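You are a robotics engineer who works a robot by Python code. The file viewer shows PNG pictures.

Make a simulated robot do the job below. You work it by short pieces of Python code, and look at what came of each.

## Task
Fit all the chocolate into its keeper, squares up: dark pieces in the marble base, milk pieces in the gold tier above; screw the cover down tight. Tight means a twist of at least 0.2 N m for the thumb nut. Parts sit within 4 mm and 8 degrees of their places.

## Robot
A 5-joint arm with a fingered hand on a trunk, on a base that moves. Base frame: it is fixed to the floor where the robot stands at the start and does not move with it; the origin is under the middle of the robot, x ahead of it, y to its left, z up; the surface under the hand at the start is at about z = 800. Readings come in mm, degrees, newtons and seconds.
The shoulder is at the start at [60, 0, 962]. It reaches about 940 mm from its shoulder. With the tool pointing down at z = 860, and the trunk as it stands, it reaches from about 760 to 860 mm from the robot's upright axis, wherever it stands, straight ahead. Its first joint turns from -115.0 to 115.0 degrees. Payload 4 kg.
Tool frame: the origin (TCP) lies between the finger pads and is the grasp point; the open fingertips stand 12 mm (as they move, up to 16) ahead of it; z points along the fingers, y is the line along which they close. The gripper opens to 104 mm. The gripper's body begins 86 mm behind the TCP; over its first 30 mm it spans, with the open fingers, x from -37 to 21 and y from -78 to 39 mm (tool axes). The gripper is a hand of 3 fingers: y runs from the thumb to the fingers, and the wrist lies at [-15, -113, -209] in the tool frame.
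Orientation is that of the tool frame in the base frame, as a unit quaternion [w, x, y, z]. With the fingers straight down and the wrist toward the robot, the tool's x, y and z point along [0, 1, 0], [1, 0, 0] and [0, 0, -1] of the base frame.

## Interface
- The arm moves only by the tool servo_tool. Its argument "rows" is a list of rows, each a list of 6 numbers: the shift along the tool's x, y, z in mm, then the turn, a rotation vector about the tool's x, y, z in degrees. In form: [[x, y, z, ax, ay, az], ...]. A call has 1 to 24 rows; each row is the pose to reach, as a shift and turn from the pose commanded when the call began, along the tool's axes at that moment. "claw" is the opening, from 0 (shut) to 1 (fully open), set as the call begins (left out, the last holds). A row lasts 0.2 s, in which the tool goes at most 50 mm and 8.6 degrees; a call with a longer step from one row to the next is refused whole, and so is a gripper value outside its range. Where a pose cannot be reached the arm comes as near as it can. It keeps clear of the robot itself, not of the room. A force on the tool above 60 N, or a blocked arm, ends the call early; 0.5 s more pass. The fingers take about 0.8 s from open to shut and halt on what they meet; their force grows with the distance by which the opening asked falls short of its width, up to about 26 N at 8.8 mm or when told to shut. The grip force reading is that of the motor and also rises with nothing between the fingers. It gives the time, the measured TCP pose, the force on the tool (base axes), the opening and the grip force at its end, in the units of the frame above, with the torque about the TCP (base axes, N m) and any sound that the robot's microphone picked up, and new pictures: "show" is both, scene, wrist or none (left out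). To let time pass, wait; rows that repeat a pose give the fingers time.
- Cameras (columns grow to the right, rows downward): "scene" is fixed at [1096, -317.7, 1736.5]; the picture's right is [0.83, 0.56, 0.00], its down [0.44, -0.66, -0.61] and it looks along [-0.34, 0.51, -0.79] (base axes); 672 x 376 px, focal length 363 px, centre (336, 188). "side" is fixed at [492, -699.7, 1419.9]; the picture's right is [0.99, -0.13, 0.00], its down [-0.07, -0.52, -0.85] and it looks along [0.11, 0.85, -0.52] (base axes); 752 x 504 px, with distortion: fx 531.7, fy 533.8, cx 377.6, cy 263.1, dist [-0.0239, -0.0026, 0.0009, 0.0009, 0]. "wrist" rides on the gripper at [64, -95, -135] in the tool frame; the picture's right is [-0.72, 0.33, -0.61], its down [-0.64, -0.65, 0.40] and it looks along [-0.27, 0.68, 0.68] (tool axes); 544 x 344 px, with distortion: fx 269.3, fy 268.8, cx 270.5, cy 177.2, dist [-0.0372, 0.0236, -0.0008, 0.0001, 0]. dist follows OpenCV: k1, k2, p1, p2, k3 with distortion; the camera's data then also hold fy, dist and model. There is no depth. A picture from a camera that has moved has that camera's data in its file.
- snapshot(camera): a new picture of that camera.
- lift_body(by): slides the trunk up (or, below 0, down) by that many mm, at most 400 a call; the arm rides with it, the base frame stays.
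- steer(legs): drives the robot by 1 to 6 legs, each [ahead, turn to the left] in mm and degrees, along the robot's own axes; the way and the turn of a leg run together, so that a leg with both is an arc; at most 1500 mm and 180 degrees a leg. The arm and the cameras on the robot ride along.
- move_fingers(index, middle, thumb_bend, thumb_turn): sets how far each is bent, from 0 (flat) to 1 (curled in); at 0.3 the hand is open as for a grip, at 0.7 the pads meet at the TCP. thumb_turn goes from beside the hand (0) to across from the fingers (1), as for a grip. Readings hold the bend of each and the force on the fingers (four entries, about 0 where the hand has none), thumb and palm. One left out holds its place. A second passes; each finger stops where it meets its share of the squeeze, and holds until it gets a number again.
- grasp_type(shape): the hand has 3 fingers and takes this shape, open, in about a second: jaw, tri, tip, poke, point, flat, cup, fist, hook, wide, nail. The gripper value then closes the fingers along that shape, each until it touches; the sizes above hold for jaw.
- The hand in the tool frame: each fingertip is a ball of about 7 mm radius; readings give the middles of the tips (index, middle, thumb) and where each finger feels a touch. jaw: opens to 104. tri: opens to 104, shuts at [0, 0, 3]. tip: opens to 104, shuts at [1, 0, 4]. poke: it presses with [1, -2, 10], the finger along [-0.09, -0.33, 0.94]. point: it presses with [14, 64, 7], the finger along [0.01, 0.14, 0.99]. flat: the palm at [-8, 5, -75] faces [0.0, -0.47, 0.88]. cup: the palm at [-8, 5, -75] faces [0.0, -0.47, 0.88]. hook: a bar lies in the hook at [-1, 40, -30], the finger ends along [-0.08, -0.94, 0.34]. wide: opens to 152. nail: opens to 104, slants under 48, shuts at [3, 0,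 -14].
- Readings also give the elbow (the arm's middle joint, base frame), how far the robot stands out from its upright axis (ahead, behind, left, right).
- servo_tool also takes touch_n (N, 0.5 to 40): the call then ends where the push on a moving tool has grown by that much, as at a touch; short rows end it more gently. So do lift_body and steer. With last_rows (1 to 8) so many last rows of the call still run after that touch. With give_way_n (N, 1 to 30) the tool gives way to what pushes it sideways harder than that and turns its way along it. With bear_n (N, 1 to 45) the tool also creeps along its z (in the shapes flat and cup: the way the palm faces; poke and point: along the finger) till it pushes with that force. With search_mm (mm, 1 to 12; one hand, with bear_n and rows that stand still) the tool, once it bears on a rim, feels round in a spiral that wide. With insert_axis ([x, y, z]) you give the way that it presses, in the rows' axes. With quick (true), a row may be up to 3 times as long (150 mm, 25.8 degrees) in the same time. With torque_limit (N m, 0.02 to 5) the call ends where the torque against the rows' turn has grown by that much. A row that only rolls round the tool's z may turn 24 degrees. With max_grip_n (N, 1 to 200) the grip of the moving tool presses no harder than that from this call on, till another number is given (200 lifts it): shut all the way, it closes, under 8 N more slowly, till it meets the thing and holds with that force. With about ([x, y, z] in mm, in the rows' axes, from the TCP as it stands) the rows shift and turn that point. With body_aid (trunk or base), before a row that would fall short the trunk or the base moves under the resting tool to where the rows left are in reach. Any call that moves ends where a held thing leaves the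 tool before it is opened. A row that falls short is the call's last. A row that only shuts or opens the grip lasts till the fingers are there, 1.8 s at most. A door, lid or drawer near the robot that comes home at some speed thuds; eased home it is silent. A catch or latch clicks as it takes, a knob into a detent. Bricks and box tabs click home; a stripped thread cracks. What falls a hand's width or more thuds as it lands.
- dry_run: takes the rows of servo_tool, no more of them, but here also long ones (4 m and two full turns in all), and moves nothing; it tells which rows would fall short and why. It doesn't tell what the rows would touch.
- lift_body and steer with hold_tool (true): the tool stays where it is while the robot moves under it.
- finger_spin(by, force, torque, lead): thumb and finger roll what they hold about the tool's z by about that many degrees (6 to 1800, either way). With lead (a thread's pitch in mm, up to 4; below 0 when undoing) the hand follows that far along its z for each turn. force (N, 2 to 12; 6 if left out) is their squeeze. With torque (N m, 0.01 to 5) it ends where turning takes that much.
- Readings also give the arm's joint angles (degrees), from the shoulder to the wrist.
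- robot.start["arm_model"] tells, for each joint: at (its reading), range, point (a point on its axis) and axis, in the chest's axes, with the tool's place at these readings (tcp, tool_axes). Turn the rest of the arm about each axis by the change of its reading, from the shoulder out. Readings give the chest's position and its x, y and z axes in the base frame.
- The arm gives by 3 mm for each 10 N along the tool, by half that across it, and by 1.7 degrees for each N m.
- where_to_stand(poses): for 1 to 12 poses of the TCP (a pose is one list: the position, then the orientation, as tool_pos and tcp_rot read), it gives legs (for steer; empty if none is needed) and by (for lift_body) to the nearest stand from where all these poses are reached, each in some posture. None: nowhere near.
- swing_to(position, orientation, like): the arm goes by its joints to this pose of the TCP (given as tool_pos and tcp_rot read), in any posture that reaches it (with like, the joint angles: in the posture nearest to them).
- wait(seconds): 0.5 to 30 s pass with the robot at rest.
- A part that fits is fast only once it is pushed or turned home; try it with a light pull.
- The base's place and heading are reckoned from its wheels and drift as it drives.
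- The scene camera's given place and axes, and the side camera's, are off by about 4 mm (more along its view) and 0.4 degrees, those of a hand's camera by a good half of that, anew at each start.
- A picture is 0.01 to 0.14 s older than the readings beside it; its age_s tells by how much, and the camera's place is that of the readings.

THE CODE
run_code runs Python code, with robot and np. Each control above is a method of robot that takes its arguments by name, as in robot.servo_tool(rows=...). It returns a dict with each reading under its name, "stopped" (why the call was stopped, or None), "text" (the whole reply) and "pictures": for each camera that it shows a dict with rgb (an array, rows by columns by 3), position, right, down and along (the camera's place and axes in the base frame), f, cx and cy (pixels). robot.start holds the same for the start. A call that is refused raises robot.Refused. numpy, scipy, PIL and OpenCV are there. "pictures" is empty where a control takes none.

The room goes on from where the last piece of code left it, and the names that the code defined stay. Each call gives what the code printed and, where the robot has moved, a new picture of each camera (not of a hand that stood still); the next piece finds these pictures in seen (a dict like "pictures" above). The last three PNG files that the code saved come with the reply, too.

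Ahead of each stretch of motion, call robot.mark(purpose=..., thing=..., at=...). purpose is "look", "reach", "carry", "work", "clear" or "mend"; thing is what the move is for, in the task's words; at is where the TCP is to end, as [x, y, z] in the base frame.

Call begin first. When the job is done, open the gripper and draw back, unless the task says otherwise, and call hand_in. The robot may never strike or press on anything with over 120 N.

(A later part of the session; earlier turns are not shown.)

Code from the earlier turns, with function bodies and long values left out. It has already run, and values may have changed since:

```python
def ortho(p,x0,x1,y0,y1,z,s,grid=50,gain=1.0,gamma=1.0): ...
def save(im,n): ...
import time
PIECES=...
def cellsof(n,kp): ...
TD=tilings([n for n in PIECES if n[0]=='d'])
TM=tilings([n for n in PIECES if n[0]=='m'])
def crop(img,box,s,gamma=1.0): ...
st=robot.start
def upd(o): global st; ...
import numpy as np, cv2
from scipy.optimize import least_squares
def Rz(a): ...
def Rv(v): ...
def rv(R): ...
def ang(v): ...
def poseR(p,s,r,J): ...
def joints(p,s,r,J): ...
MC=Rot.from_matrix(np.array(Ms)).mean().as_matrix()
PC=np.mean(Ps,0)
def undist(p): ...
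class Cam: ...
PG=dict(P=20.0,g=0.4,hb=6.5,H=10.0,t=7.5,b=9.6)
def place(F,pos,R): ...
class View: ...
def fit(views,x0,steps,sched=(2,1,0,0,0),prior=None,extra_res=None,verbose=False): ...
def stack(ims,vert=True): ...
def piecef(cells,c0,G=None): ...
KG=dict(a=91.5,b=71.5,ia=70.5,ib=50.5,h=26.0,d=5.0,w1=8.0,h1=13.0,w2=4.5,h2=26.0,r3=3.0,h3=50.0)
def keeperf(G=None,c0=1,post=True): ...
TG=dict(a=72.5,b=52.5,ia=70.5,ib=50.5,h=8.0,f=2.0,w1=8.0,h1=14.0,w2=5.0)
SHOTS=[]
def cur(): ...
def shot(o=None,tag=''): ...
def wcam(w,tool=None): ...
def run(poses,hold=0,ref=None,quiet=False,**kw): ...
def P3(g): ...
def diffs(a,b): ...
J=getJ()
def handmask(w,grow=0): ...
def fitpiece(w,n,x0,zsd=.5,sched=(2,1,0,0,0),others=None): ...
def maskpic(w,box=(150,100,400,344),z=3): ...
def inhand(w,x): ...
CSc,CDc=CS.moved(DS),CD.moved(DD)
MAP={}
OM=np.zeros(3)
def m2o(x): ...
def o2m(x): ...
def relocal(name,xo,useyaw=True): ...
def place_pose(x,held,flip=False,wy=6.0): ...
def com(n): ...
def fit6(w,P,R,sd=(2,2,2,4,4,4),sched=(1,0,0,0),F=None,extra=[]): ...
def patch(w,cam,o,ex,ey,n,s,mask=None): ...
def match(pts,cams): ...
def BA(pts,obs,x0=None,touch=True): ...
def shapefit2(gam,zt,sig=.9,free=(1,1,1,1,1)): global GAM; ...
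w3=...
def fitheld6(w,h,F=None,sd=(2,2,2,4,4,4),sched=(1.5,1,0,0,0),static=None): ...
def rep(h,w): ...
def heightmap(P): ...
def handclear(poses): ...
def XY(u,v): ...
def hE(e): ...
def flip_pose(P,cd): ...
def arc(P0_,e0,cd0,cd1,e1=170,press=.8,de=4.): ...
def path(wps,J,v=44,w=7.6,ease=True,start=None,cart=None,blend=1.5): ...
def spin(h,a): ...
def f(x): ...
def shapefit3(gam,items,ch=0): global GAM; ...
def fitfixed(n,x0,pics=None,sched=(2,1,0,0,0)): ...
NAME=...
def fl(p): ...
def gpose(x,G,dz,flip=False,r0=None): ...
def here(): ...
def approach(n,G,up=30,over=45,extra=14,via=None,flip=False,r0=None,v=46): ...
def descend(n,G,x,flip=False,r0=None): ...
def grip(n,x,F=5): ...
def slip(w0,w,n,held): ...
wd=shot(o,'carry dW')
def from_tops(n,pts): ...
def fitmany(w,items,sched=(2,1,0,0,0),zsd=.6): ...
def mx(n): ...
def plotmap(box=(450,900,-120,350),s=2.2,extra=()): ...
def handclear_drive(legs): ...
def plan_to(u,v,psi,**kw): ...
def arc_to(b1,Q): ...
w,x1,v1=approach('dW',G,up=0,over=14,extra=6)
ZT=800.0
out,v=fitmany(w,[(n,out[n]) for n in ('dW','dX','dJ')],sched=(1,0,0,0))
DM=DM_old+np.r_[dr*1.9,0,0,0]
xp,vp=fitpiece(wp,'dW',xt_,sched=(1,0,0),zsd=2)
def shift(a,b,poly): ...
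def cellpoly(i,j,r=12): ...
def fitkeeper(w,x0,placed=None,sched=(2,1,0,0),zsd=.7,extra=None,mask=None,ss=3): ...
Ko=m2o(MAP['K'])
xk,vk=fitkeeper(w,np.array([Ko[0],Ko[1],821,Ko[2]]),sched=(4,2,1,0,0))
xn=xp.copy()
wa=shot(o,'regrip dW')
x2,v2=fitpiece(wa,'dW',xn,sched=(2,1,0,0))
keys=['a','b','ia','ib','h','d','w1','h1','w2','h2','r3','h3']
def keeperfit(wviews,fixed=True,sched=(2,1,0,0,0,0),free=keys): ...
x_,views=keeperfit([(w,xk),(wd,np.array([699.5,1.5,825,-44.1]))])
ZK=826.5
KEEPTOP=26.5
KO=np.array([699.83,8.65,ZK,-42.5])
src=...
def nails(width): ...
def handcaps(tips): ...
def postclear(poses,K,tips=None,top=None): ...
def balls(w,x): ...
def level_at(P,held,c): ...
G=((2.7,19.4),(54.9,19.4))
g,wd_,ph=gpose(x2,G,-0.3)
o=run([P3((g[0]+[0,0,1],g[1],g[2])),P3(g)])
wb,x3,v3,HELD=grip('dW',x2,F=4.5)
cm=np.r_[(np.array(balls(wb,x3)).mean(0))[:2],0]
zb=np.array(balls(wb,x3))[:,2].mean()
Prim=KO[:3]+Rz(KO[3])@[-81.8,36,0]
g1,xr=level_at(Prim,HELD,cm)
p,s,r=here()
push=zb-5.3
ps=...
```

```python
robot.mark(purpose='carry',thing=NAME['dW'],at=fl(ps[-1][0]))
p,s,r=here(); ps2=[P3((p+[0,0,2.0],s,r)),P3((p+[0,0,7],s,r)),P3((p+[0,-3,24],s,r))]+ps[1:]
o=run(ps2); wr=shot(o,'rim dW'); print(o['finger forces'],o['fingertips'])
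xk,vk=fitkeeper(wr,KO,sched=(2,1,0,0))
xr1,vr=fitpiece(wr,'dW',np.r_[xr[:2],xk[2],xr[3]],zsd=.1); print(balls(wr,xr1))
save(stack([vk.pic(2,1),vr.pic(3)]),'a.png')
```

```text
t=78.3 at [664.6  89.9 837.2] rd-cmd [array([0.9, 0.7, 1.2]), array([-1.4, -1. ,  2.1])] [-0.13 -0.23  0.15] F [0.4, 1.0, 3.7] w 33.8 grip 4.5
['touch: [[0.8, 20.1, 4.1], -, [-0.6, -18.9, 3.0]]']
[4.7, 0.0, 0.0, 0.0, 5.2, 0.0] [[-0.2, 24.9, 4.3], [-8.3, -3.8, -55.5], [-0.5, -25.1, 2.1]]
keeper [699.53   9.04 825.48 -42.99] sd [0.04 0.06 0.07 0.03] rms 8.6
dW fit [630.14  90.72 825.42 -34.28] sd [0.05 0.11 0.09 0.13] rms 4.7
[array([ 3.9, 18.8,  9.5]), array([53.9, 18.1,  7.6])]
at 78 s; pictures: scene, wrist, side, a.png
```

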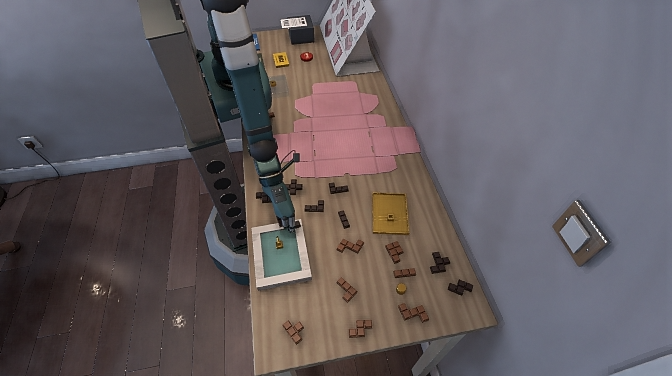

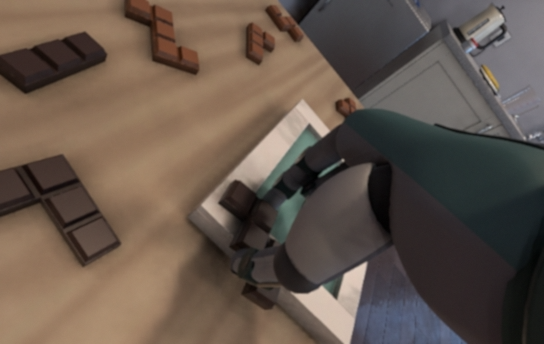

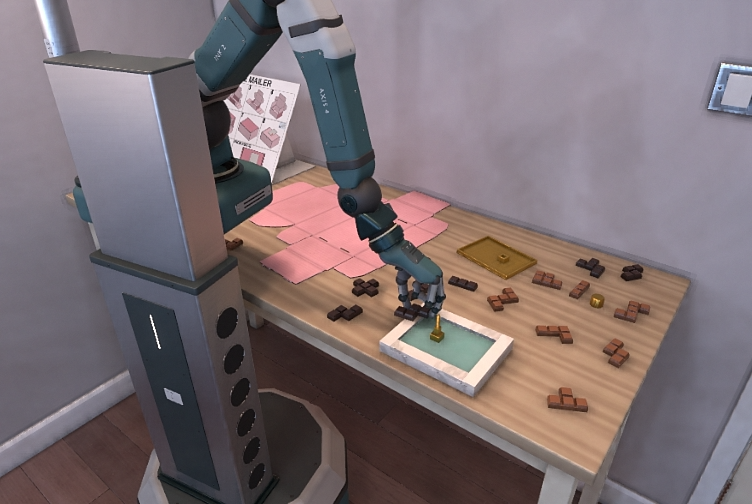

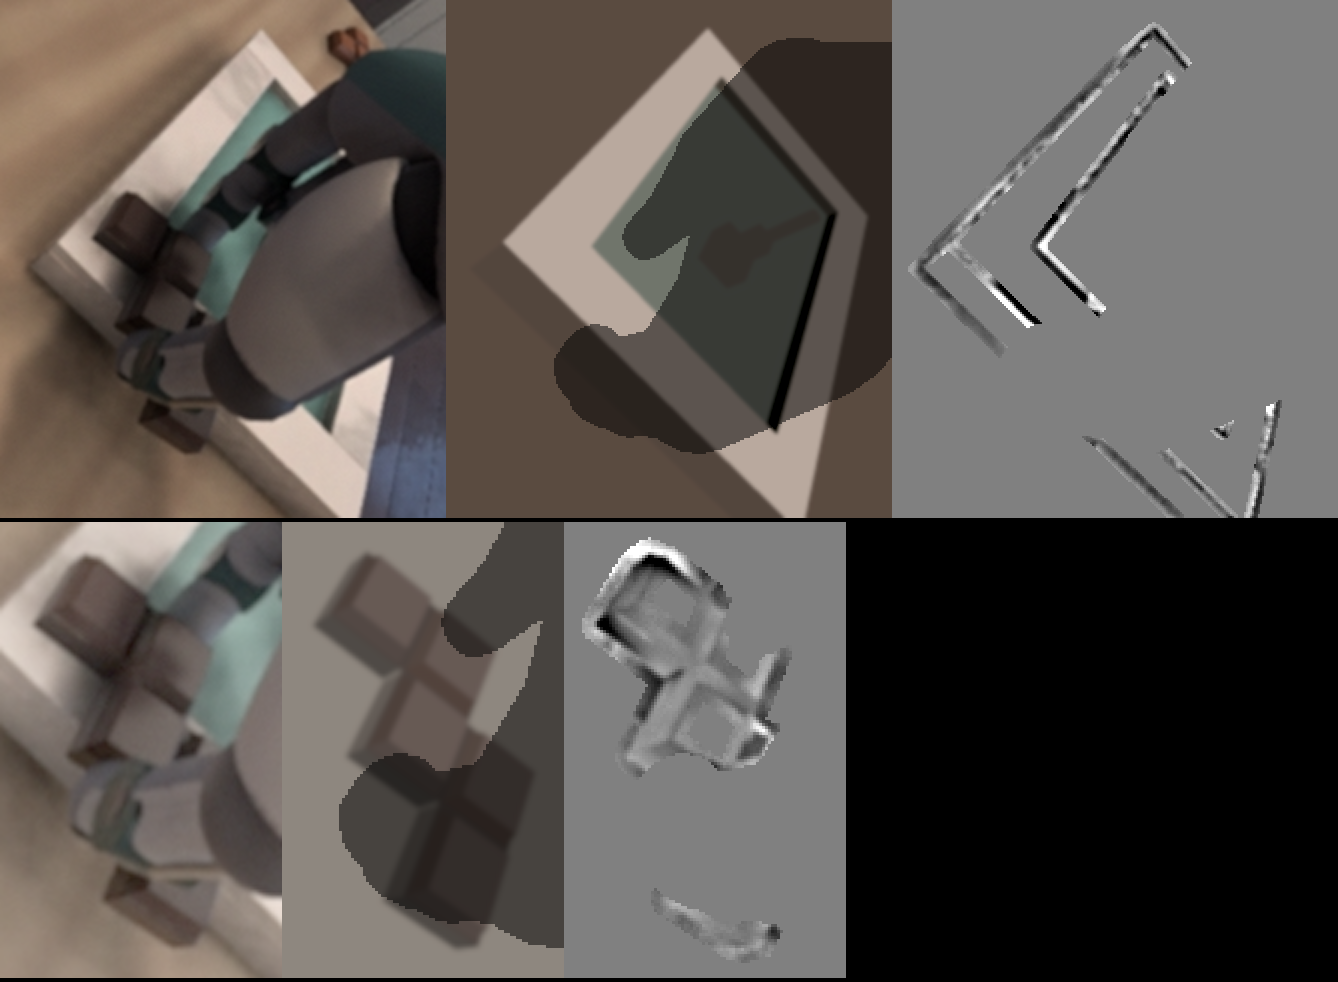

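```python
src=r'''
def capmask(c,caps,shape,grow=0):
    m=np.ones(shape,np.uint8); t=np.linspace(0,2*np.pi,24)
    for a,ra,b,rb in caps:
        pts=[]
        for X,r in ((a,ra),(b,rb)):
            d=X-c.pos; d=d/np.linalg.norm(d); e1=np.cross(d,[0.01,0.02,1]); e1/=np.linalg.norm(e1); e2=np.cross(d,e1)
            pts.append(c.uv(X+(r+grow)*(np.outer(np.cos(t),e1)+np.outer(np.sin(t),e2))))
        cv2.fillConvexPoly(m,cv2.convexHull(np.round(np.vstack(pts)*8).astype(np.int32)),0,8,3)
    return m
def handmask(w,grow=0):
    c=Cam(w,PC,MC.T).moved(DM); ti,tm,tt=w['tips']; y=tt[1]; A=np.array; I=lambda v:np.interp(y,[-60,-44,-25,-8],v)
    tt=A([0,y,3.0]); ti=A([0.3,ti[1],4.0])
    ring=A([0,I([-51,-47,-33,-19]),-12]); kn=A([0,I([-38,-43,-39,-34]),I([-43,-47,-47,-46])])
    ir=ti+A([0,np.interp(ti[1],[7,25,43,58],[6,6,7,4]),-13]); ik=A([2,np.interp(ti[1],[7,25,43,58],[30,43,56,63]),np.interp(ti[1],[7,25,43,58],[-27,-27,-25,-24])])
    caps=[(tt,8.6,ring,8.8),(ring+[6,0,0],7,ring+[-7,-2,0],7),(ring,9,kn,9.5),(kn,11.2,A([1,-26.,-68]),15),(ti,6.9,ir,8),(ir,8.3,ik,10),(ik,11,A([4,45,-62.]),15)]
    m=capmask(c,caps,(344,544),grow+.5)
    cv2.fillPoly(m,[np.array([(290,218),(303,180),(340,122),(352,107),(400,108),(544,138),(544,344),(450,344),(415,295),(391,245),(330,255)],np.int32)],0)
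    return m>0
'''
open('vis.py','a').write(src); exec(src)
tg={s_.get('tag'):s_ for s_ in SHOTS}
save(stack([stack([maskpic(w_,(205,150,425,330),3) for w_ in r_],False) for r_ in ((tg['around dI'],tg['lift dI'],wr),(w3,tg['fallen'],tg['over fallen']))]),'a.png')
```

```text
at 78 s; pictures: a.png
```

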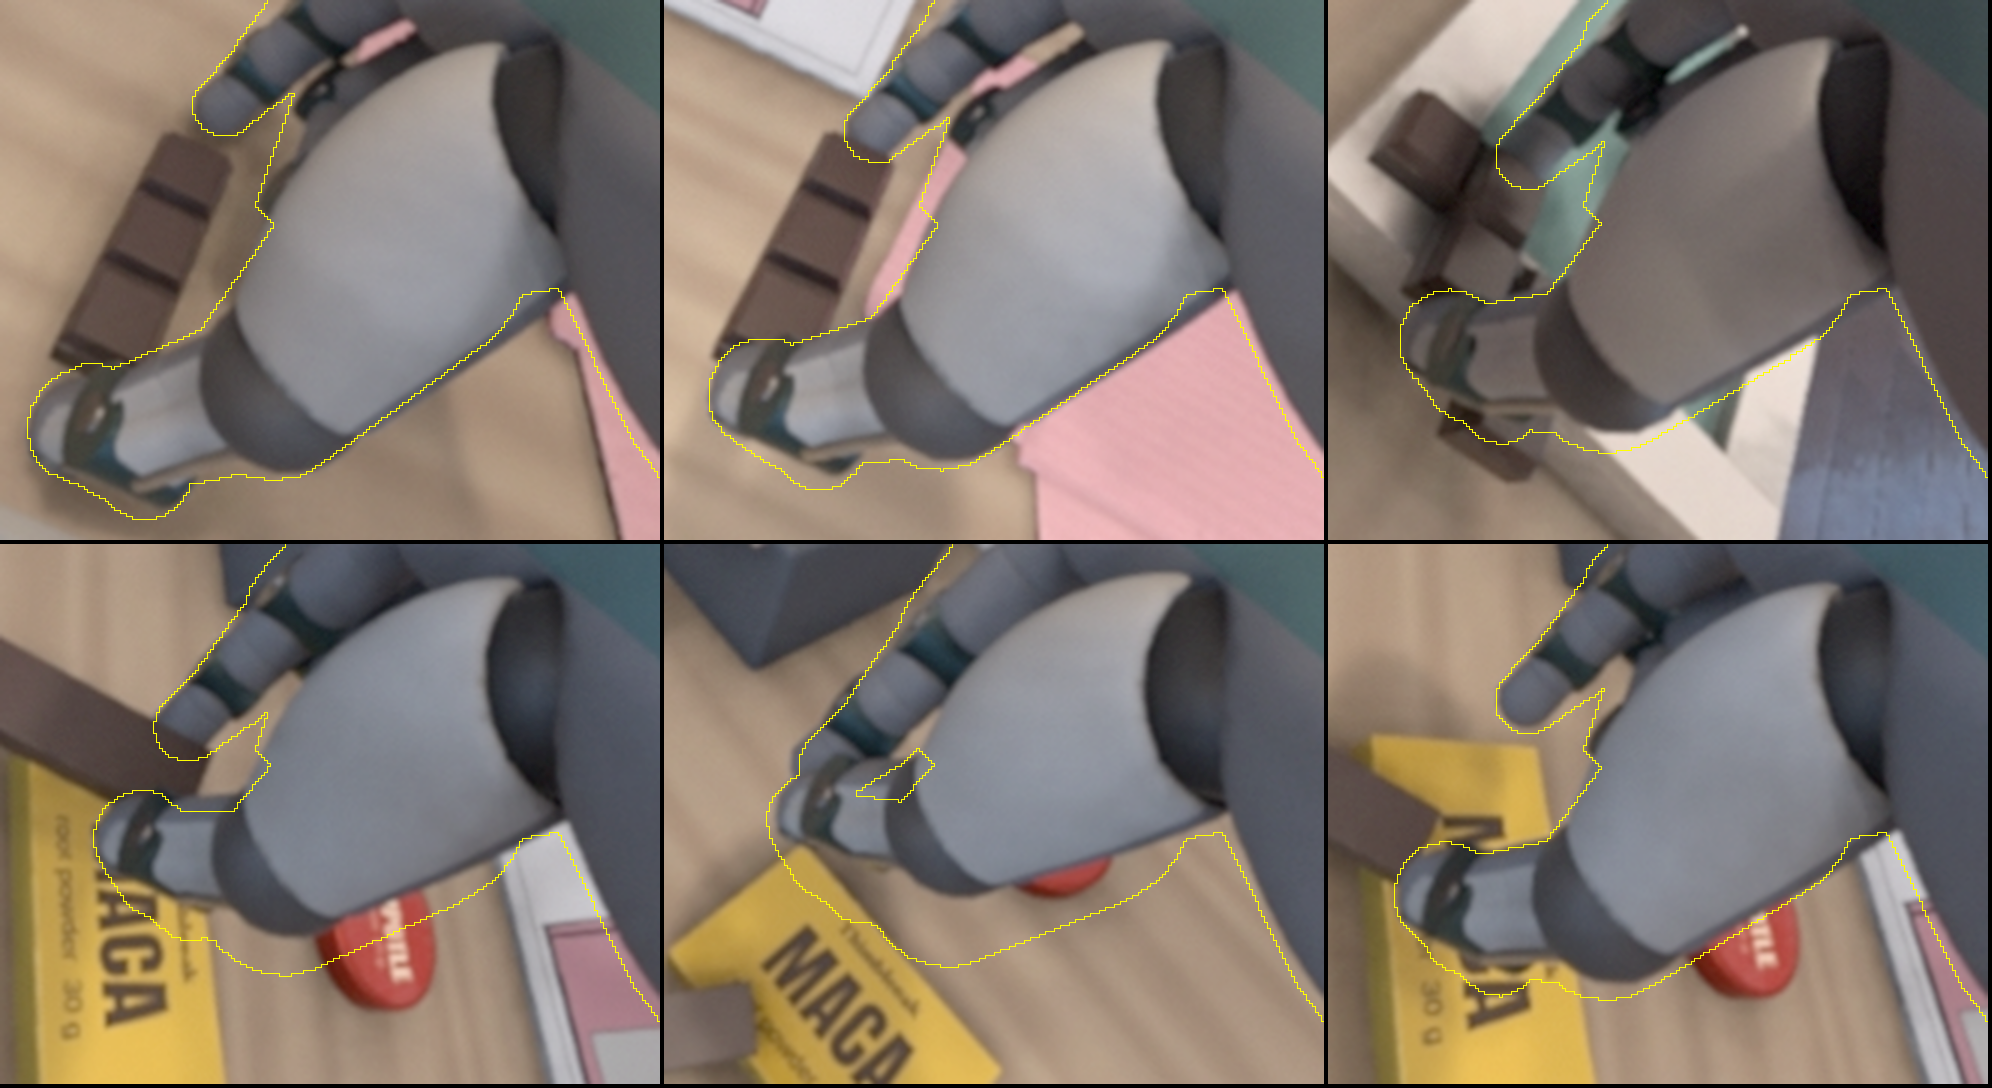

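```python
src=open('vis.py').read(); i=src.rindex('def handmask'); src=src[i:].replace("I([-38,-43,-39,-34])","I([-38,-43,-37,-27])").replace("I([-51,-47,-33,-19])","I([-51,-47,-31.5,-16])").replace("A([1,-26.,-68]),15)","A([1,I([-26,-26,-24.5,-20]),-68]),15)")
src+=r'''
PLACED={}   # name -> offset (du, dv, dyaw) from its true place, in the pocket's axes
def slot(n):
    cs=cellsof(n,(TD if n[0]=='d' else TM)[0][n]); c=(np.mean(cs,0)-[3,2])*20; return cs,c
def placedf(n,off,z,c0):
    cs,c=slot(n); F=piecef(cs,c0); c3=np.r_[np.mean(cs,0)*20,0]; R=Rz(off[2]) if len(off)==3 else Rv([off[4],off[5],0])@Rz(off[2])
    return [((v-c3)@R.T+[c[0]+off[0],c[1]+off[1],z+(off[3] if len(off)>3 else 0)],k) for v,k in F]
def basef(offs):
    F=keeperf()
    for n,o in offs.items(): F+=placedf(n,o,-KG['d'],30)
    return F
LAYER=dict(model=basef,floor=lambda:-KG['d'])
def fitscene(w,K0,n=None,held=None,hsd=(.5,.5,.5,1,1,1),free=(),ksd=(5,5,.5,3),sched=(1,0,0,0),onz=None,fsd=(2,2,2),ss=3):
    """pocket (x,y,z,turn), the held piece (6, about its middle, own axes), and some placed pieces"""
    cam=wcam(w); p,R=w['tool']; nf=len(fsd); x0=np.r_[K0,np.zeros(6),np.ravel([np.r_[PLACED[m],np.zeros(6)][:nf] for m in free])]
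    steps=[.3,.3,.3,.25]+([.3,.3,.3,1,1,.5] if n else [0]*6)+[.3,.3,.5,.3,1,1][:nf]*len(free); pr=list(ksd)+list(hsd)+list(fsd)*len(free)
    if n:
        c=held[2]; HF=[(v-c,k) for v,k in piecef(PIECES[n]['cells'],90)]; Pc=p+R@(held[0]+held[1]@c); Rc=R@held[1]
    def fn(x):
        offs=dict(PLACED,**{m:x[10+nf*k:10+nf*k+nf] for k,m in enumerate(free)})
        F=place(LAYER['model'](offs),x[:3],Rz(x[3]))
        if n: F=F+place(HF,Pc+Rc@x[4:7],Rc@Rv(x[7:10]))
        return cam,F
    ex=None
    if onz is not None: ex=lambda x:np.array([((Pc+Rc@x[4:7])[2]-x[2]-onz)/.1])
    v=View(fn,x0,handmask(w),sig=.9,ss=ss,near=3,margin=10); x,sd=fit([v],x0,steps,sched=sched,prior=(x0,pr),extra_res=ex)
    K=x[:4]; print('pocket',K.round(2),'sd',sd[:4].round(2),'rms %.1f'%v.rms); h=None
    if n:
        Rn=held[1]@Rv(x[7:10]); h=(held[0]+held[1]@c+held[1]@x[4:7]-Rn@c,Rn,c); print(' held moved',x[4:10].round(2),'sd',sd[4:10].round(2)); print(' off slot (du,dv,dyaw,up,tilt u,v)',offslot(n,w['tool'],h,K).round(2))
    offs={m:x[10+nf*k:10+nf*k+nf] for k,m in enumerate(free)}
    for k,m in enumerate(free): print(' ',m,offs[m].round(2),'sd',sd[10+nf*k:10+nf*k+nf].round(2))
    return K,h,offs,v
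def offslot(n,tool,h,K):
    p,R=tool; Q=Rz(-K[3]); c=Q@(p+R@(h[0]+h[1]@h[2])-K[:3]); k=(TD if n[0]=='d' else TM)[0][n][0]+SYM.get(n,0); e=rv(Q@R@h[1]@Rz(-90*k))
    return np.r_[c[:2]-slot(n)[1],e[2],c[2]-LAYER['floor'](),e[0],e[1]]
SYM={}   # extra quarter turns that a symmetric piece is set in with
def slotpose(n,K,off=(0,0,0),up=0):
    k=(TD if n[0]=='d' else TM)[0][n][0]+SYM.get(n,0); yaw=K[3]+90*k+off[2]; c=K[:3]+Rz(K[3])@np.r_[slot(n)[1]+off[:2],LAYER['floor']()+up]
    return np.r_[c-Rz(yaw)@com(n),yaw]
'''
open('vis.py','a').write(src); exec(src)
h0=inhand(wr,xr1)+(com('dW'),); t0=time.time()
K1,H1,_,v=fitscene(wr,xk,'dW',h0,hsd=(2,2,2,.3,.3,2),ksd=(5,5,1.5,3),onz=0); print(time.time()-t0)
print([(H1[1].T@(np.array(t)-H1[0])).round(1) for t in ([0,-25.1,3.0],[0,24.9,4.1])],[(H1[1].T@(np.array(t)-H1[0])).round(1) for t in ([-.6,-18.9,3.0],[.8,20.1,4.1])])
K2,H2,_,v2_=fitscene(wr,xk,'dW',h0,hsd=(2,2,2,2,2,2),ksd=(5,5,1.5,3))
save(v.pic(2,.8),'a.png')
g,e=place_pose(slotpose('dW',K1,up=15),H1); print(g,e,joints(*g,J))
```

```text
pocket [699.54   9.05 825.46 -42.96] sd [0.03 0.04 0.05 0.02] rms 6.6
 held moved [-0.01  0.02  0.08 -0.11  0.32 -0.08] sd [0.08 0.06 0.09 0.22 0.26 0.16]
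 off slot (du,dv,dyaw,up,tilt u,v) [-69.14  55.93   8.6    6.94  -0.14   0.31]
1.8559019565582275
[array([ 3.8, 19.2,  8.5]), array([53.8, 18.3,  7.8])] [array([10. , 18.5,  8.5]), array([49. , 19.2,  7.8])]
pocket [699.54   9.05 825.46 -42.96] sd [0.03 0.04 0.05 0.02] rms 6.6
 held moved [-0.26  0.2   0.38 -0.42  1.53 -0.66] sd [0.14 0.08 0.18 0.4  0.56 0.24]
 off slot (du,dv,dyaw,up,tilt u,v) [-69.43  56.07   8.01   7.24  -0.53   1.5 ]
(array([676.78171689,   0.91374859, 845.29581958]), np.float64(142.4162357701686), np.float64(2.4574279292349313)) [ 0.56576586 -0.50637571  0.01462195] [-42.08527718  39.71676297 118.15566574 -15.45619294   2.45742793]
at 78 s; pictures: a.png
```

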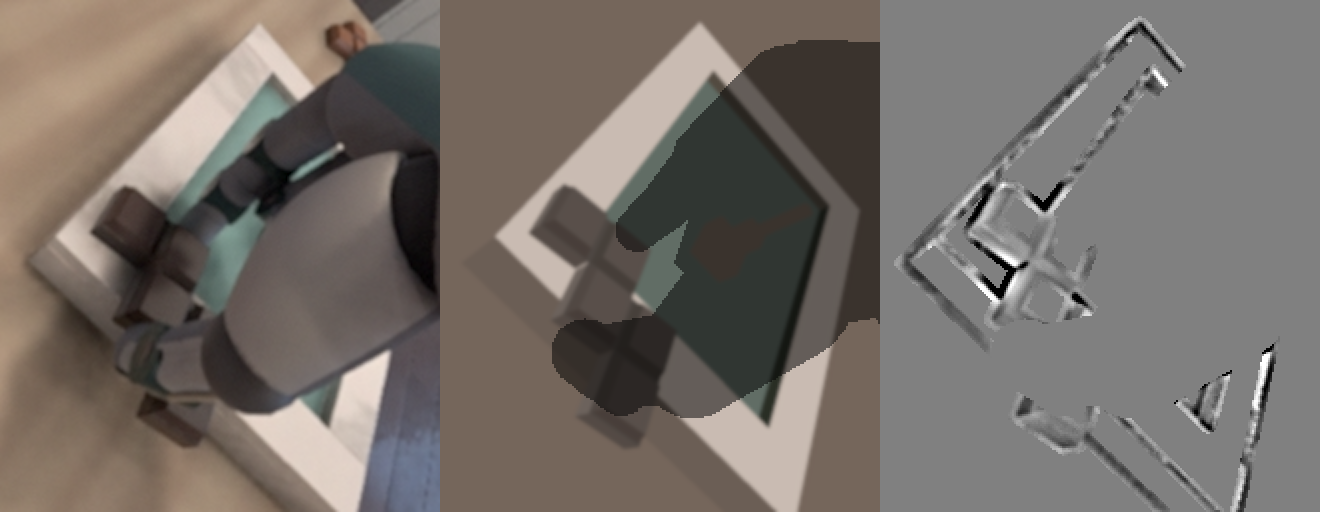

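```python
import os,inspect,time
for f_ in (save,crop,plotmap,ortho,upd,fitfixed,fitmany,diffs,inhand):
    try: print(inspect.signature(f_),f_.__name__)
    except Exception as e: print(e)
print(MAP,OM,J,K1,H1,PG,KG,TG,KEEPTOP,PLACED,SYM)
print({n:PIECES[n]['cells'] for n in PIECES})
print(TD[0],TM[0])
print(st['text'])
a=robot.snapshot(camera='scene')['pictures']['scene']; b=robot.snapshot(camera='side')['pictures']['side']; w=robot.snapshot(camera='wrist')['pictures']['wrist']
from PIL import Image
Image.fromarray(cv2.resize(a['rgb'],None,fx=2,fy=2,interpolation=cv2.INTER_CUBIC)).save('a.png')
Image.fromarray(cv2.resize(b['rgb'],None,fx=2,fy=2,interpolation=cv2.INTER_CUBIC)).save('b.png')
Image.fromarray(cv2.resize(w['rgb'],None,fx=2,fy=2,interpolation=cv2.INTER_CUBIC)).save('c.png')
```

```text
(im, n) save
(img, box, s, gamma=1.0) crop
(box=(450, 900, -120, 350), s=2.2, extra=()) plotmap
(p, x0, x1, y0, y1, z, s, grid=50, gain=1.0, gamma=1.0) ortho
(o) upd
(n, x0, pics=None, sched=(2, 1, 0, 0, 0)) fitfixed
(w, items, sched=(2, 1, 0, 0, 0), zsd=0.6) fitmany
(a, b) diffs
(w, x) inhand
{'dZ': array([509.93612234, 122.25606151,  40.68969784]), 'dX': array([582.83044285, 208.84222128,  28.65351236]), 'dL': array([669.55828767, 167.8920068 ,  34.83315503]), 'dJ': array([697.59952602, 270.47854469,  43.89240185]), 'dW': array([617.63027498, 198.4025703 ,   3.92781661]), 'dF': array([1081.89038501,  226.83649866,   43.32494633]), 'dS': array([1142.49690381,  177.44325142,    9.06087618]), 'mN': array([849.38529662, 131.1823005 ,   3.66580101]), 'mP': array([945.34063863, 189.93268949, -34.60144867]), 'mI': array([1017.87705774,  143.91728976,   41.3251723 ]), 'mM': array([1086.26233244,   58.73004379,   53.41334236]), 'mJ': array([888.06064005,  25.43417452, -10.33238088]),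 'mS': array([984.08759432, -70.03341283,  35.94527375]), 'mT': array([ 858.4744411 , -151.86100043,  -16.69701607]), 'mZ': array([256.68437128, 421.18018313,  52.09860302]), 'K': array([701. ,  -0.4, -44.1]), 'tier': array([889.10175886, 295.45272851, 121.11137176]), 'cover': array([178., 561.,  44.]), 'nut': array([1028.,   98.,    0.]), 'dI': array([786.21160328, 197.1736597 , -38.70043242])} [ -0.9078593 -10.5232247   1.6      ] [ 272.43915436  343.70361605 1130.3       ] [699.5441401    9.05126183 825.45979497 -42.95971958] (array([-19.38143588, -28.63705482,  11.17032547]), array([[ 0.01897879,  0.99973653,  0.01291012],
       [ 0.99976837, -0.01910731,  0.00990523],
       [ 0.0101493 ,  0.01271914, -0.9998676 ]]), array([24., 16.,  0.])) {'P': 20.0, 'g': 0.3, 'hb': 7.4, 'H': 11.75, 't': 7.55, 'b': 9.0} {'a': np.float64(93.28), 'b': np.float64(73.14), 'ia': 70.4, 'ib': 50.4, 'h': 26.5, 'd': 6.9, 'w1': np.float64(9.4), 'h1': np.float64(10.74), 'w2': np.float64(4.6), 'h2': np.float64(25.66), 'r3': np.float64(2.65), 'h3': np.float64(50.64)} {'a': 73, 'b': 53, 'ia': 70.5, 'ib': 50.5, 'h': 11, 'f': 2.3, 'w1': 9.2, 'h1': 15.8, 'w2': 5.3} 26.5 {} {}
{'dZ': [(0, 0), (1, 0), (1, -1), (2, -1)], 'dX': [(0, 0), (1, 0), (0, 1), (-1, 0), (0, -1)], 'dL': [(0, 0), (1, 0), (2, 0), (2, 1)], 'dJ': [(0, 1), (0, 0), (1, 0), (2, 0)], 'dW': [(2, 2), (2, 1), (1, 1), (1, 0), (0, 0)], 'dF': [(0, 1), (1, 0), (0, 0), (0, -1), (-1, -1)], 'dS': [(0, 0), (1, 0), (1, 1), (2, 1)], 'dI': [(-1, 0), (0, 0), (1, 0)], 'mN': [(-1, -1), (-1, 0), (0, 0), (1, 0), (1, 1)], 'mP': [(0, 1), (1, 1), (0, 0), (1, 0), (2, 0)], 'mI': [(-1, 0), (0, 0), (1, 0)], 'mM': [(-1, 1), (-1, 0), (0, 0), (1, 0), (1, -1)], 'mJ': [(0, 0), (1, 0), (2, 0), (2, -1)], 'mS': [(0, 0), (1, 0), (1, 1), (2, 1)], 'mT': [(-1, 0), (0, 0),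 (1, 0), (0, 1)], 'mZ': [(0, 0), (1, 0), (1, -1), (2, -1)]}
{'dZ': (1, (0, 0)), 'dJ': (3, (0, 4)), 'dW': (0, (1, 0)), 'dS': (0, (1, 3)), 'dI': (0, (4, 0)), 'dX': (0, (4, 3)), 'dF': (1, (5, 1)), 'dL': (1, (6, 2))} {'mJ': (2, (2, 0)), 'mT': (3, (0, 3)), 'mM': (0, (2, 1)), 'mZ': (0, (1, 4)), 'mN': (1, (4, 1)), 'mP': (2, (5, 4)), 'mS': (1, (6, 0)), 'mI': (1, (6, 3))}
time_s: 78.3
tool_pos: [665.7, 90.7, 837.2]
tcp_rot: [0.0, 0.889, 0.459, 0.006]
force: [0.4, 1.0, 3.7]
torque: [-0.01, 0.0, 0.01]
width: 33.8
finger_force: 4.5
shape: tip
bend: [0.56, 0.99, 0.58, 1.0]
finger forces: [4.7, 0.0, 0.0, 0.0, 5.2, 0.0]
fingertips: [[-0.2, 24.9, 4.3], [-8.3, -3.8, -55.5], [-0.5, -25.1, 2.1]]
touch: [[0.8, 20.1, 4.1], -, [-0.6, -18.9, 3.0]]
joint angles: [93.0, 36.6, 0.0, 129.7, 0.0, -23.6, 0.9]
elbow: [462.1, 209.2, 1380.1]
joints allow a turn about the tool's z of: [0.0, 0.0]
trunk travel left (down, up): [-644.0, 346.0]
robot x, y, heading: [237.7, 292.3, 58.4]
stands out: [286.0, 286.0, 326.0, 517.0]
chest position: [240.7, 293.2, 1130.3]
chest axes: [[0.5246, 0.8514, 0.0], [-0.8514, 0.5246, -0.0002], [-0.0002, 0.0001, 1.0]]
at 78 s; pictures: a.png, b.png, c.png
```

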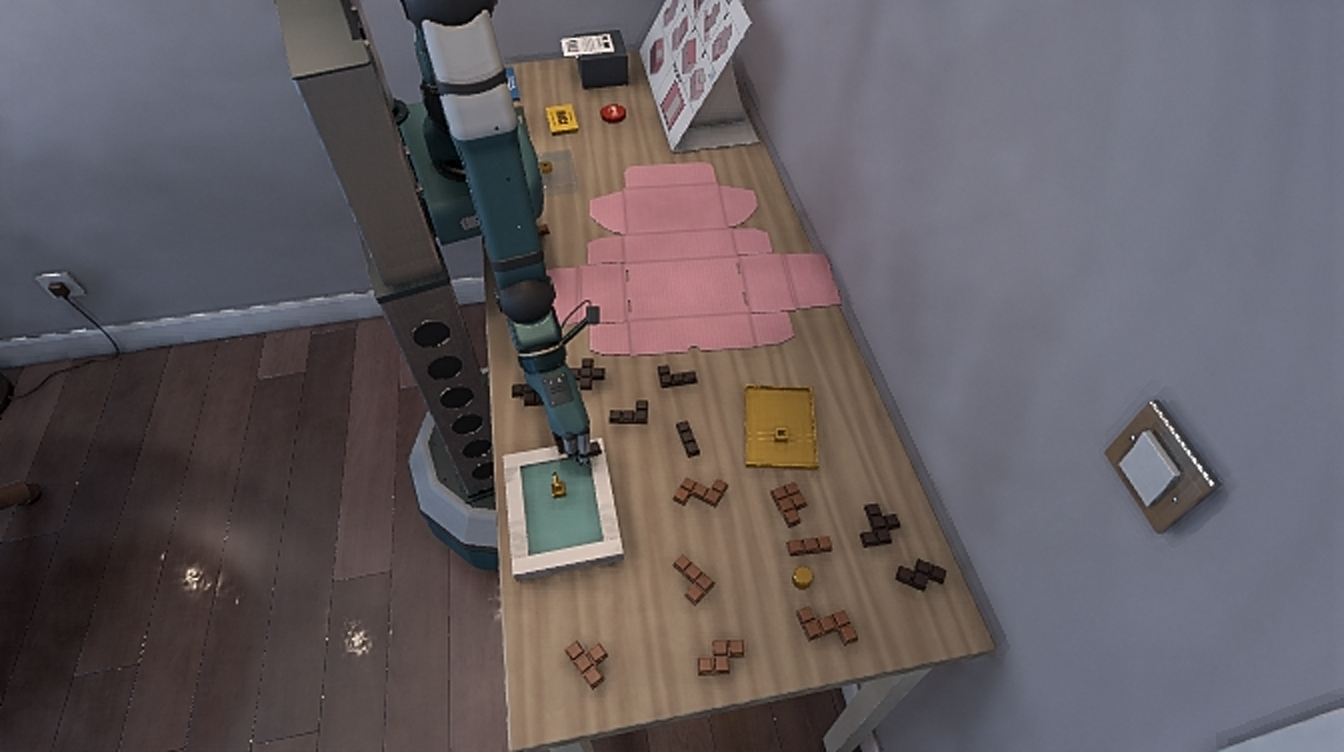

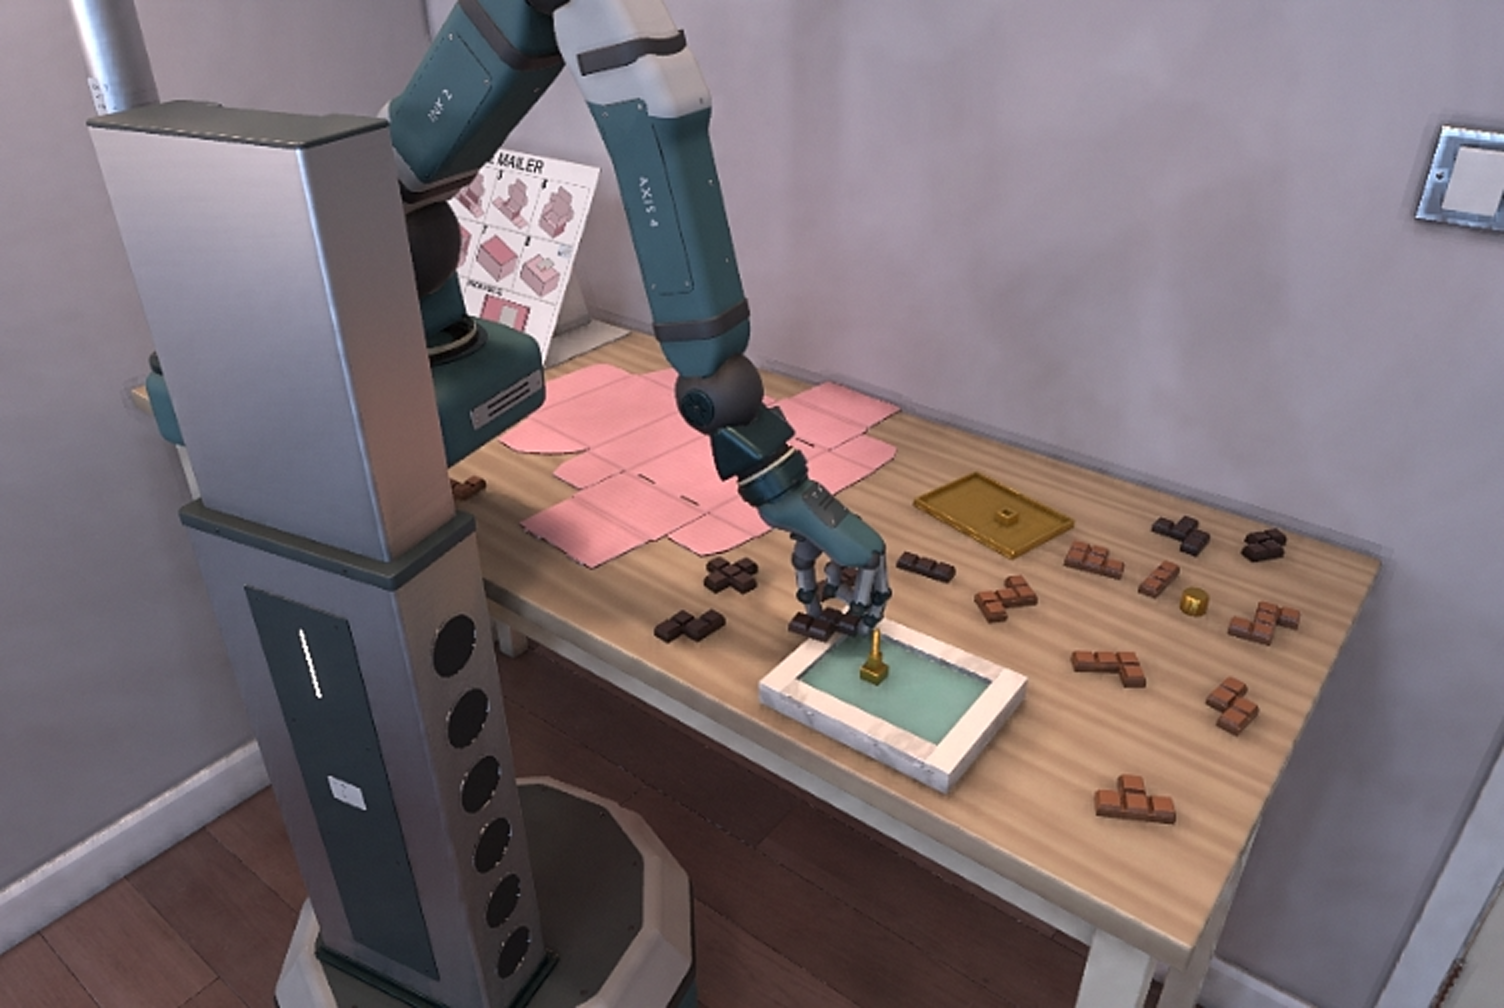

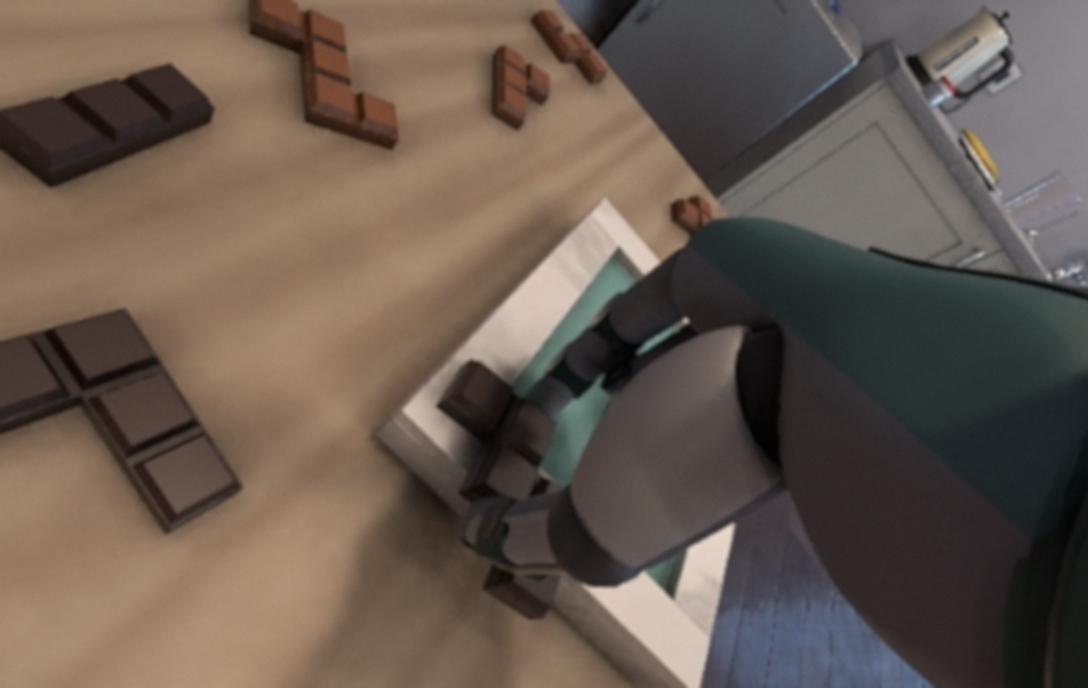

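```python
relocal('K',K1[[0,1,3]])
g,e=place_pose(slotpose('dW',K1,up=14),H1); p,s,r=here()
ps=path([(np.r_[p[:2],888],s,r),(np.r_[g[0][:2],888],g[1],g[2]),g],J,v=30,w=5,blend=.45)
print(len(ps),postclear(ps,np.r_[K1]))
def piececlear(ps,n,H,K):
    # least gap of the held piece to the post (rod, shoulder, block)
    pts=np.array([[c[0]*20+a,c[1]*20+b,0] for c in PIECES[n]['cells'] for a in np.linspace(-9.7,9.7,7) for b in np.linspace(-9.7,9.7,7)])@H[1].T+H[0]
    c=K[:3]+Rz(K[3])@[-20,0,0]; best=(99,)
    dense=[(a[0]+(b[0]-a[0])*t,a[1]) for a,b in zip(ps[:-1],ps[1:]) for t in (0,.25,.5,.75)]+[ps[-1]]
    for k,(p,R) in enumerate(dense):
        P=(pts@R.T+p-c)@Rz(K[3]); d=np.full(len(P),99.)
        for hw,z1 in ((9.5,KG['h1']-KG['d']),(4.7,KG['h2']-KG['d']),(3,KG['h3']-KG['d'])):
            d=np.minimum(d,np.linalg.norm(np.c_[np.maximum(np.abs(P[:,:2])-hw,0),np.maximum(P[:,2]-z1,0)],axis=1))
        if d.min()<best[0]: best=(round(float(d.min()),1),k/4)
    return best
print(piececlear(ps,'dW',H1,K1)); print([q[0].round().tolist() for q in ps])
```

```text
8 (8.4, 'pose', 3, 'part', 4)
(0.3, 4.5)
[[665.0, 90.0, 850.0], [665.0, 90.0, 877.0], [667.0, 70.0, 888.0], [671.0, 44.0, 888.0], [675.0, 18.0, 888.0], [677.0, 1.0, 873.0], [677.0, 1.0, 854.0], [677.0, 1.0, 844.0]]
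at 78 s; pictures: none, as the robot has not moved
```

```python
g,e=place_pose(slotpose('dW',K1,up=14),H1); p,s,r=here()
ov=Rz(K1[3])@[1,-2,0]
ps=path([(np.r_[p[:2],891],s,r),(np.r_[(g[0]+ov)[:2],891],g[1],g[2]),g],J,v=22,w=5,blend=.3)
print(len(ps),postclear(ps,K1),piececlear(ps,'dW',H1,K1)); print([q[0].round().tolist() for q in ps])
if piececlear(ps,'dW',H1,K1)[0]>2.8:
    robot.mark(purpose='carry',thing=NAME['dW'],at=fl(g[0]-[0,0,11]))
    o=run(ps); w=shot(o,'W over slot'); print(o['touch'])
    K2,H2,_,v=fitscene(w,K1,'dW',H1); save(v.pic(3),'a.png')
```

```text
10 (10.1, 'pose', 9, 'part', 0) (3.5, 9.0)
[[665.0, 90.0, 848.0], [665.0, 90.0, 870.0], [665.0, 87.0, 890.0], [668.0, 65.0, 891.0], [670.0, 44.0, 891.0], [673.0, 22.0, 891.0], [676.0, 1.0, 890.0], [676.0, -0.0, 868.0], [677.0, 1.0, 852.0], [677.0, 1.0, 844.0]]
t=80.7 at [675.2   1.2 843.5] rd-cmd [array([-1.2,  1.8, -1.3]), array([-4.1, -0.9, -1.3])] [0.11 0.01 0.09] F [1.0, 0.3, -0.5] w 33.7 grip 4.6
['touch: [[0.5, 19.8, 3.6], -, [-0.1, -19.2, 4.4]]']
[[0.5, 19.8, 3.6], None, [-0.1, -19.2, 4.4]]
pocket [698.45   8.76 825.23 -43.03] sd [0.01 0.01 0.02 0.01] rms 6.0
 held moved [ 0.12  0.28 -0.85  0.5   0.57 -0.62] sd [0.12 0.16 0.23 0.58 0.56 0.35]
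 off slot (du,dv,dyaw,up,tilt u,v) [-0.63  0.33 -0.44 12.61  1.33  0.67]
at 81 s; pictures: scene, wrist, side
```

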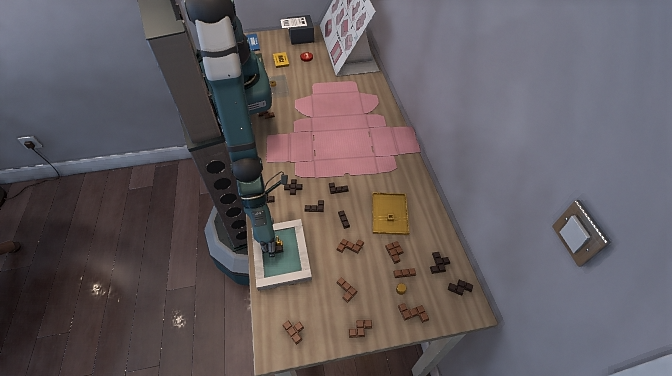

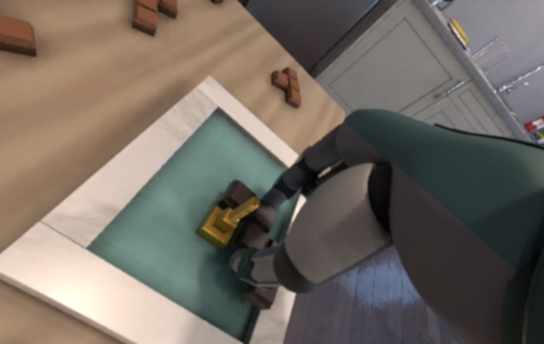

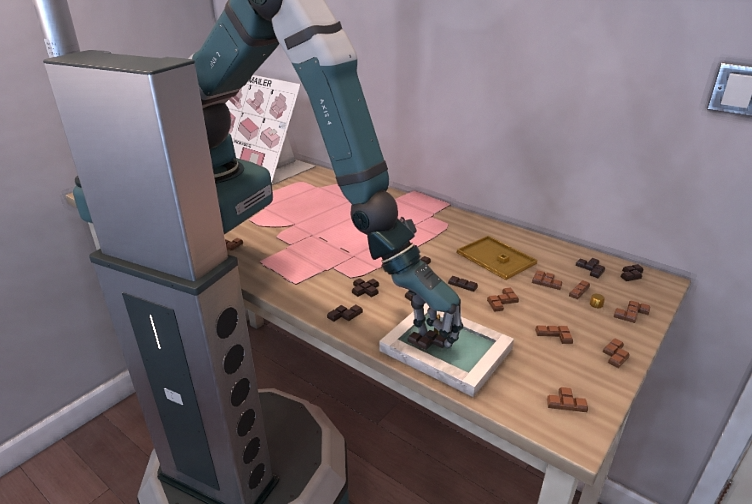

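```python
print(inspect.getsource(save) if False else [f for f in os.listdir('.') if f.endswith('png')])
save(v.pic(2),'a')
save(crop(np.clip(undist(w),0,255).astype(np.uint8),(170,160,320,330),6,.6),'b')
print([f for f in os.listdir('.') if f.endswith('png')])
```

```text
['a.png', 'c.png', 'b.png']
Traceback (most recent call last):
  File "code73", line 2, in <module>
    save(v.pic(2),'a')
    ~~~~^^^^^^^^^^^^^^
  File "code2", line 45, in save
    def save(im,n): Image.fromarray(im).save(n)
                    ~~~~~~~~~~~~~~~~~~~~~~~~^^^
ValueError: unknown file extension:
at 81 s; pictures: none, as the robot has not moved
```

```python
NP=[1000]
def show(im):
    NP[0]+=1; Image.fromarray(im).save('p%d.png'%NP[0])
show(v.pic(2))
show(crop(np.clip(undist(w),0,255).astype(np.uint8),(170,160,320,330),6,.6))
```

```text
at 81 s; pictures: p1002.png
```

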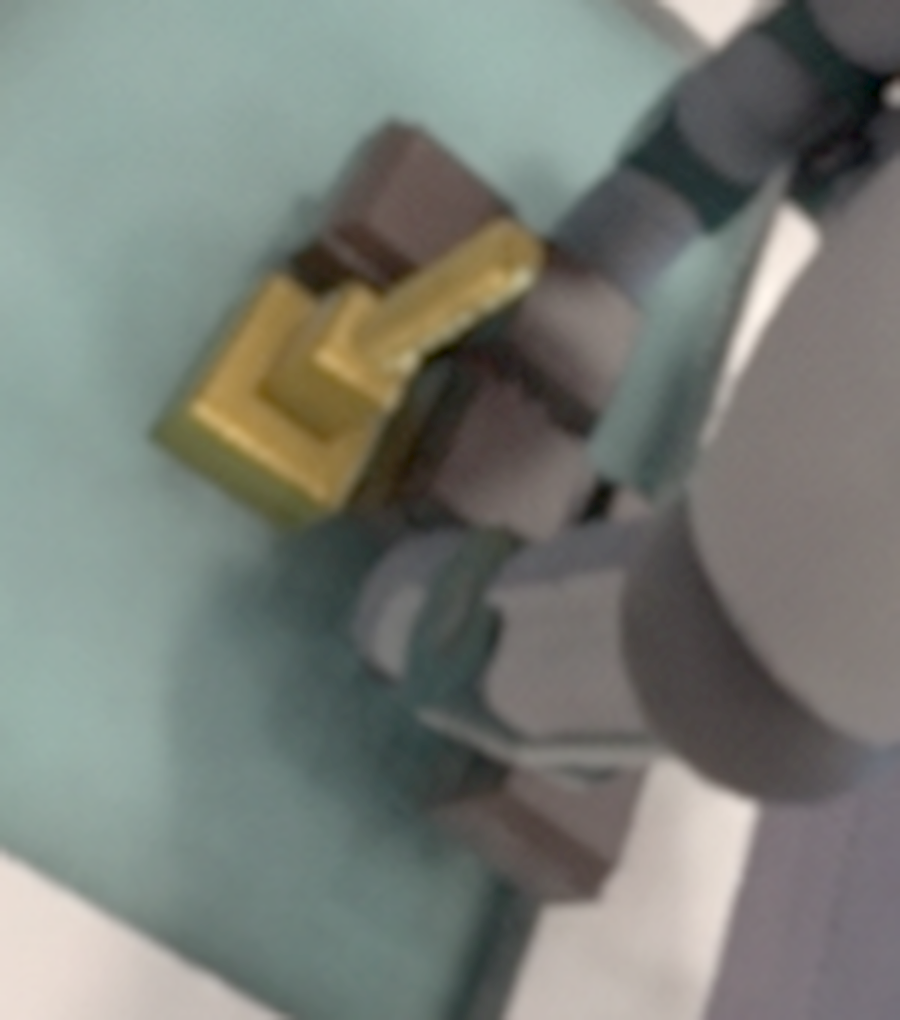

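```python
def show(im):
    NP[0]+=1; k=min(1,1600/im.shape[1],1300/im.shape[0])
    if k<1: im=cv2.resize(im,None,fx=k,fy=k,interpolation=cv2.INTER_AREA)
    Image.fromarray(im).save('p%d.png'%NP[0])
def zoom(v,box,z=4,g=.6):
    x0,y0,x1,y1=v.roi; P=v.pic(z,g); W=P.shape[1]//3
    a,b,c,d=[max(0,t) for t in ((box[0]-x0)*z,(box[1]-y0)*z,(box[2]-x0)*z,(box[3]-y0)*z)]
    return np.hstack([P[b:d,k*W+a:k*W+min(c,W)] for k in range(3)])
show(v.pic(2)); show(zoom(v,(180,160,310,330)))
```

```text
at 81 s; pictures: p1003.png, p1004.png
```

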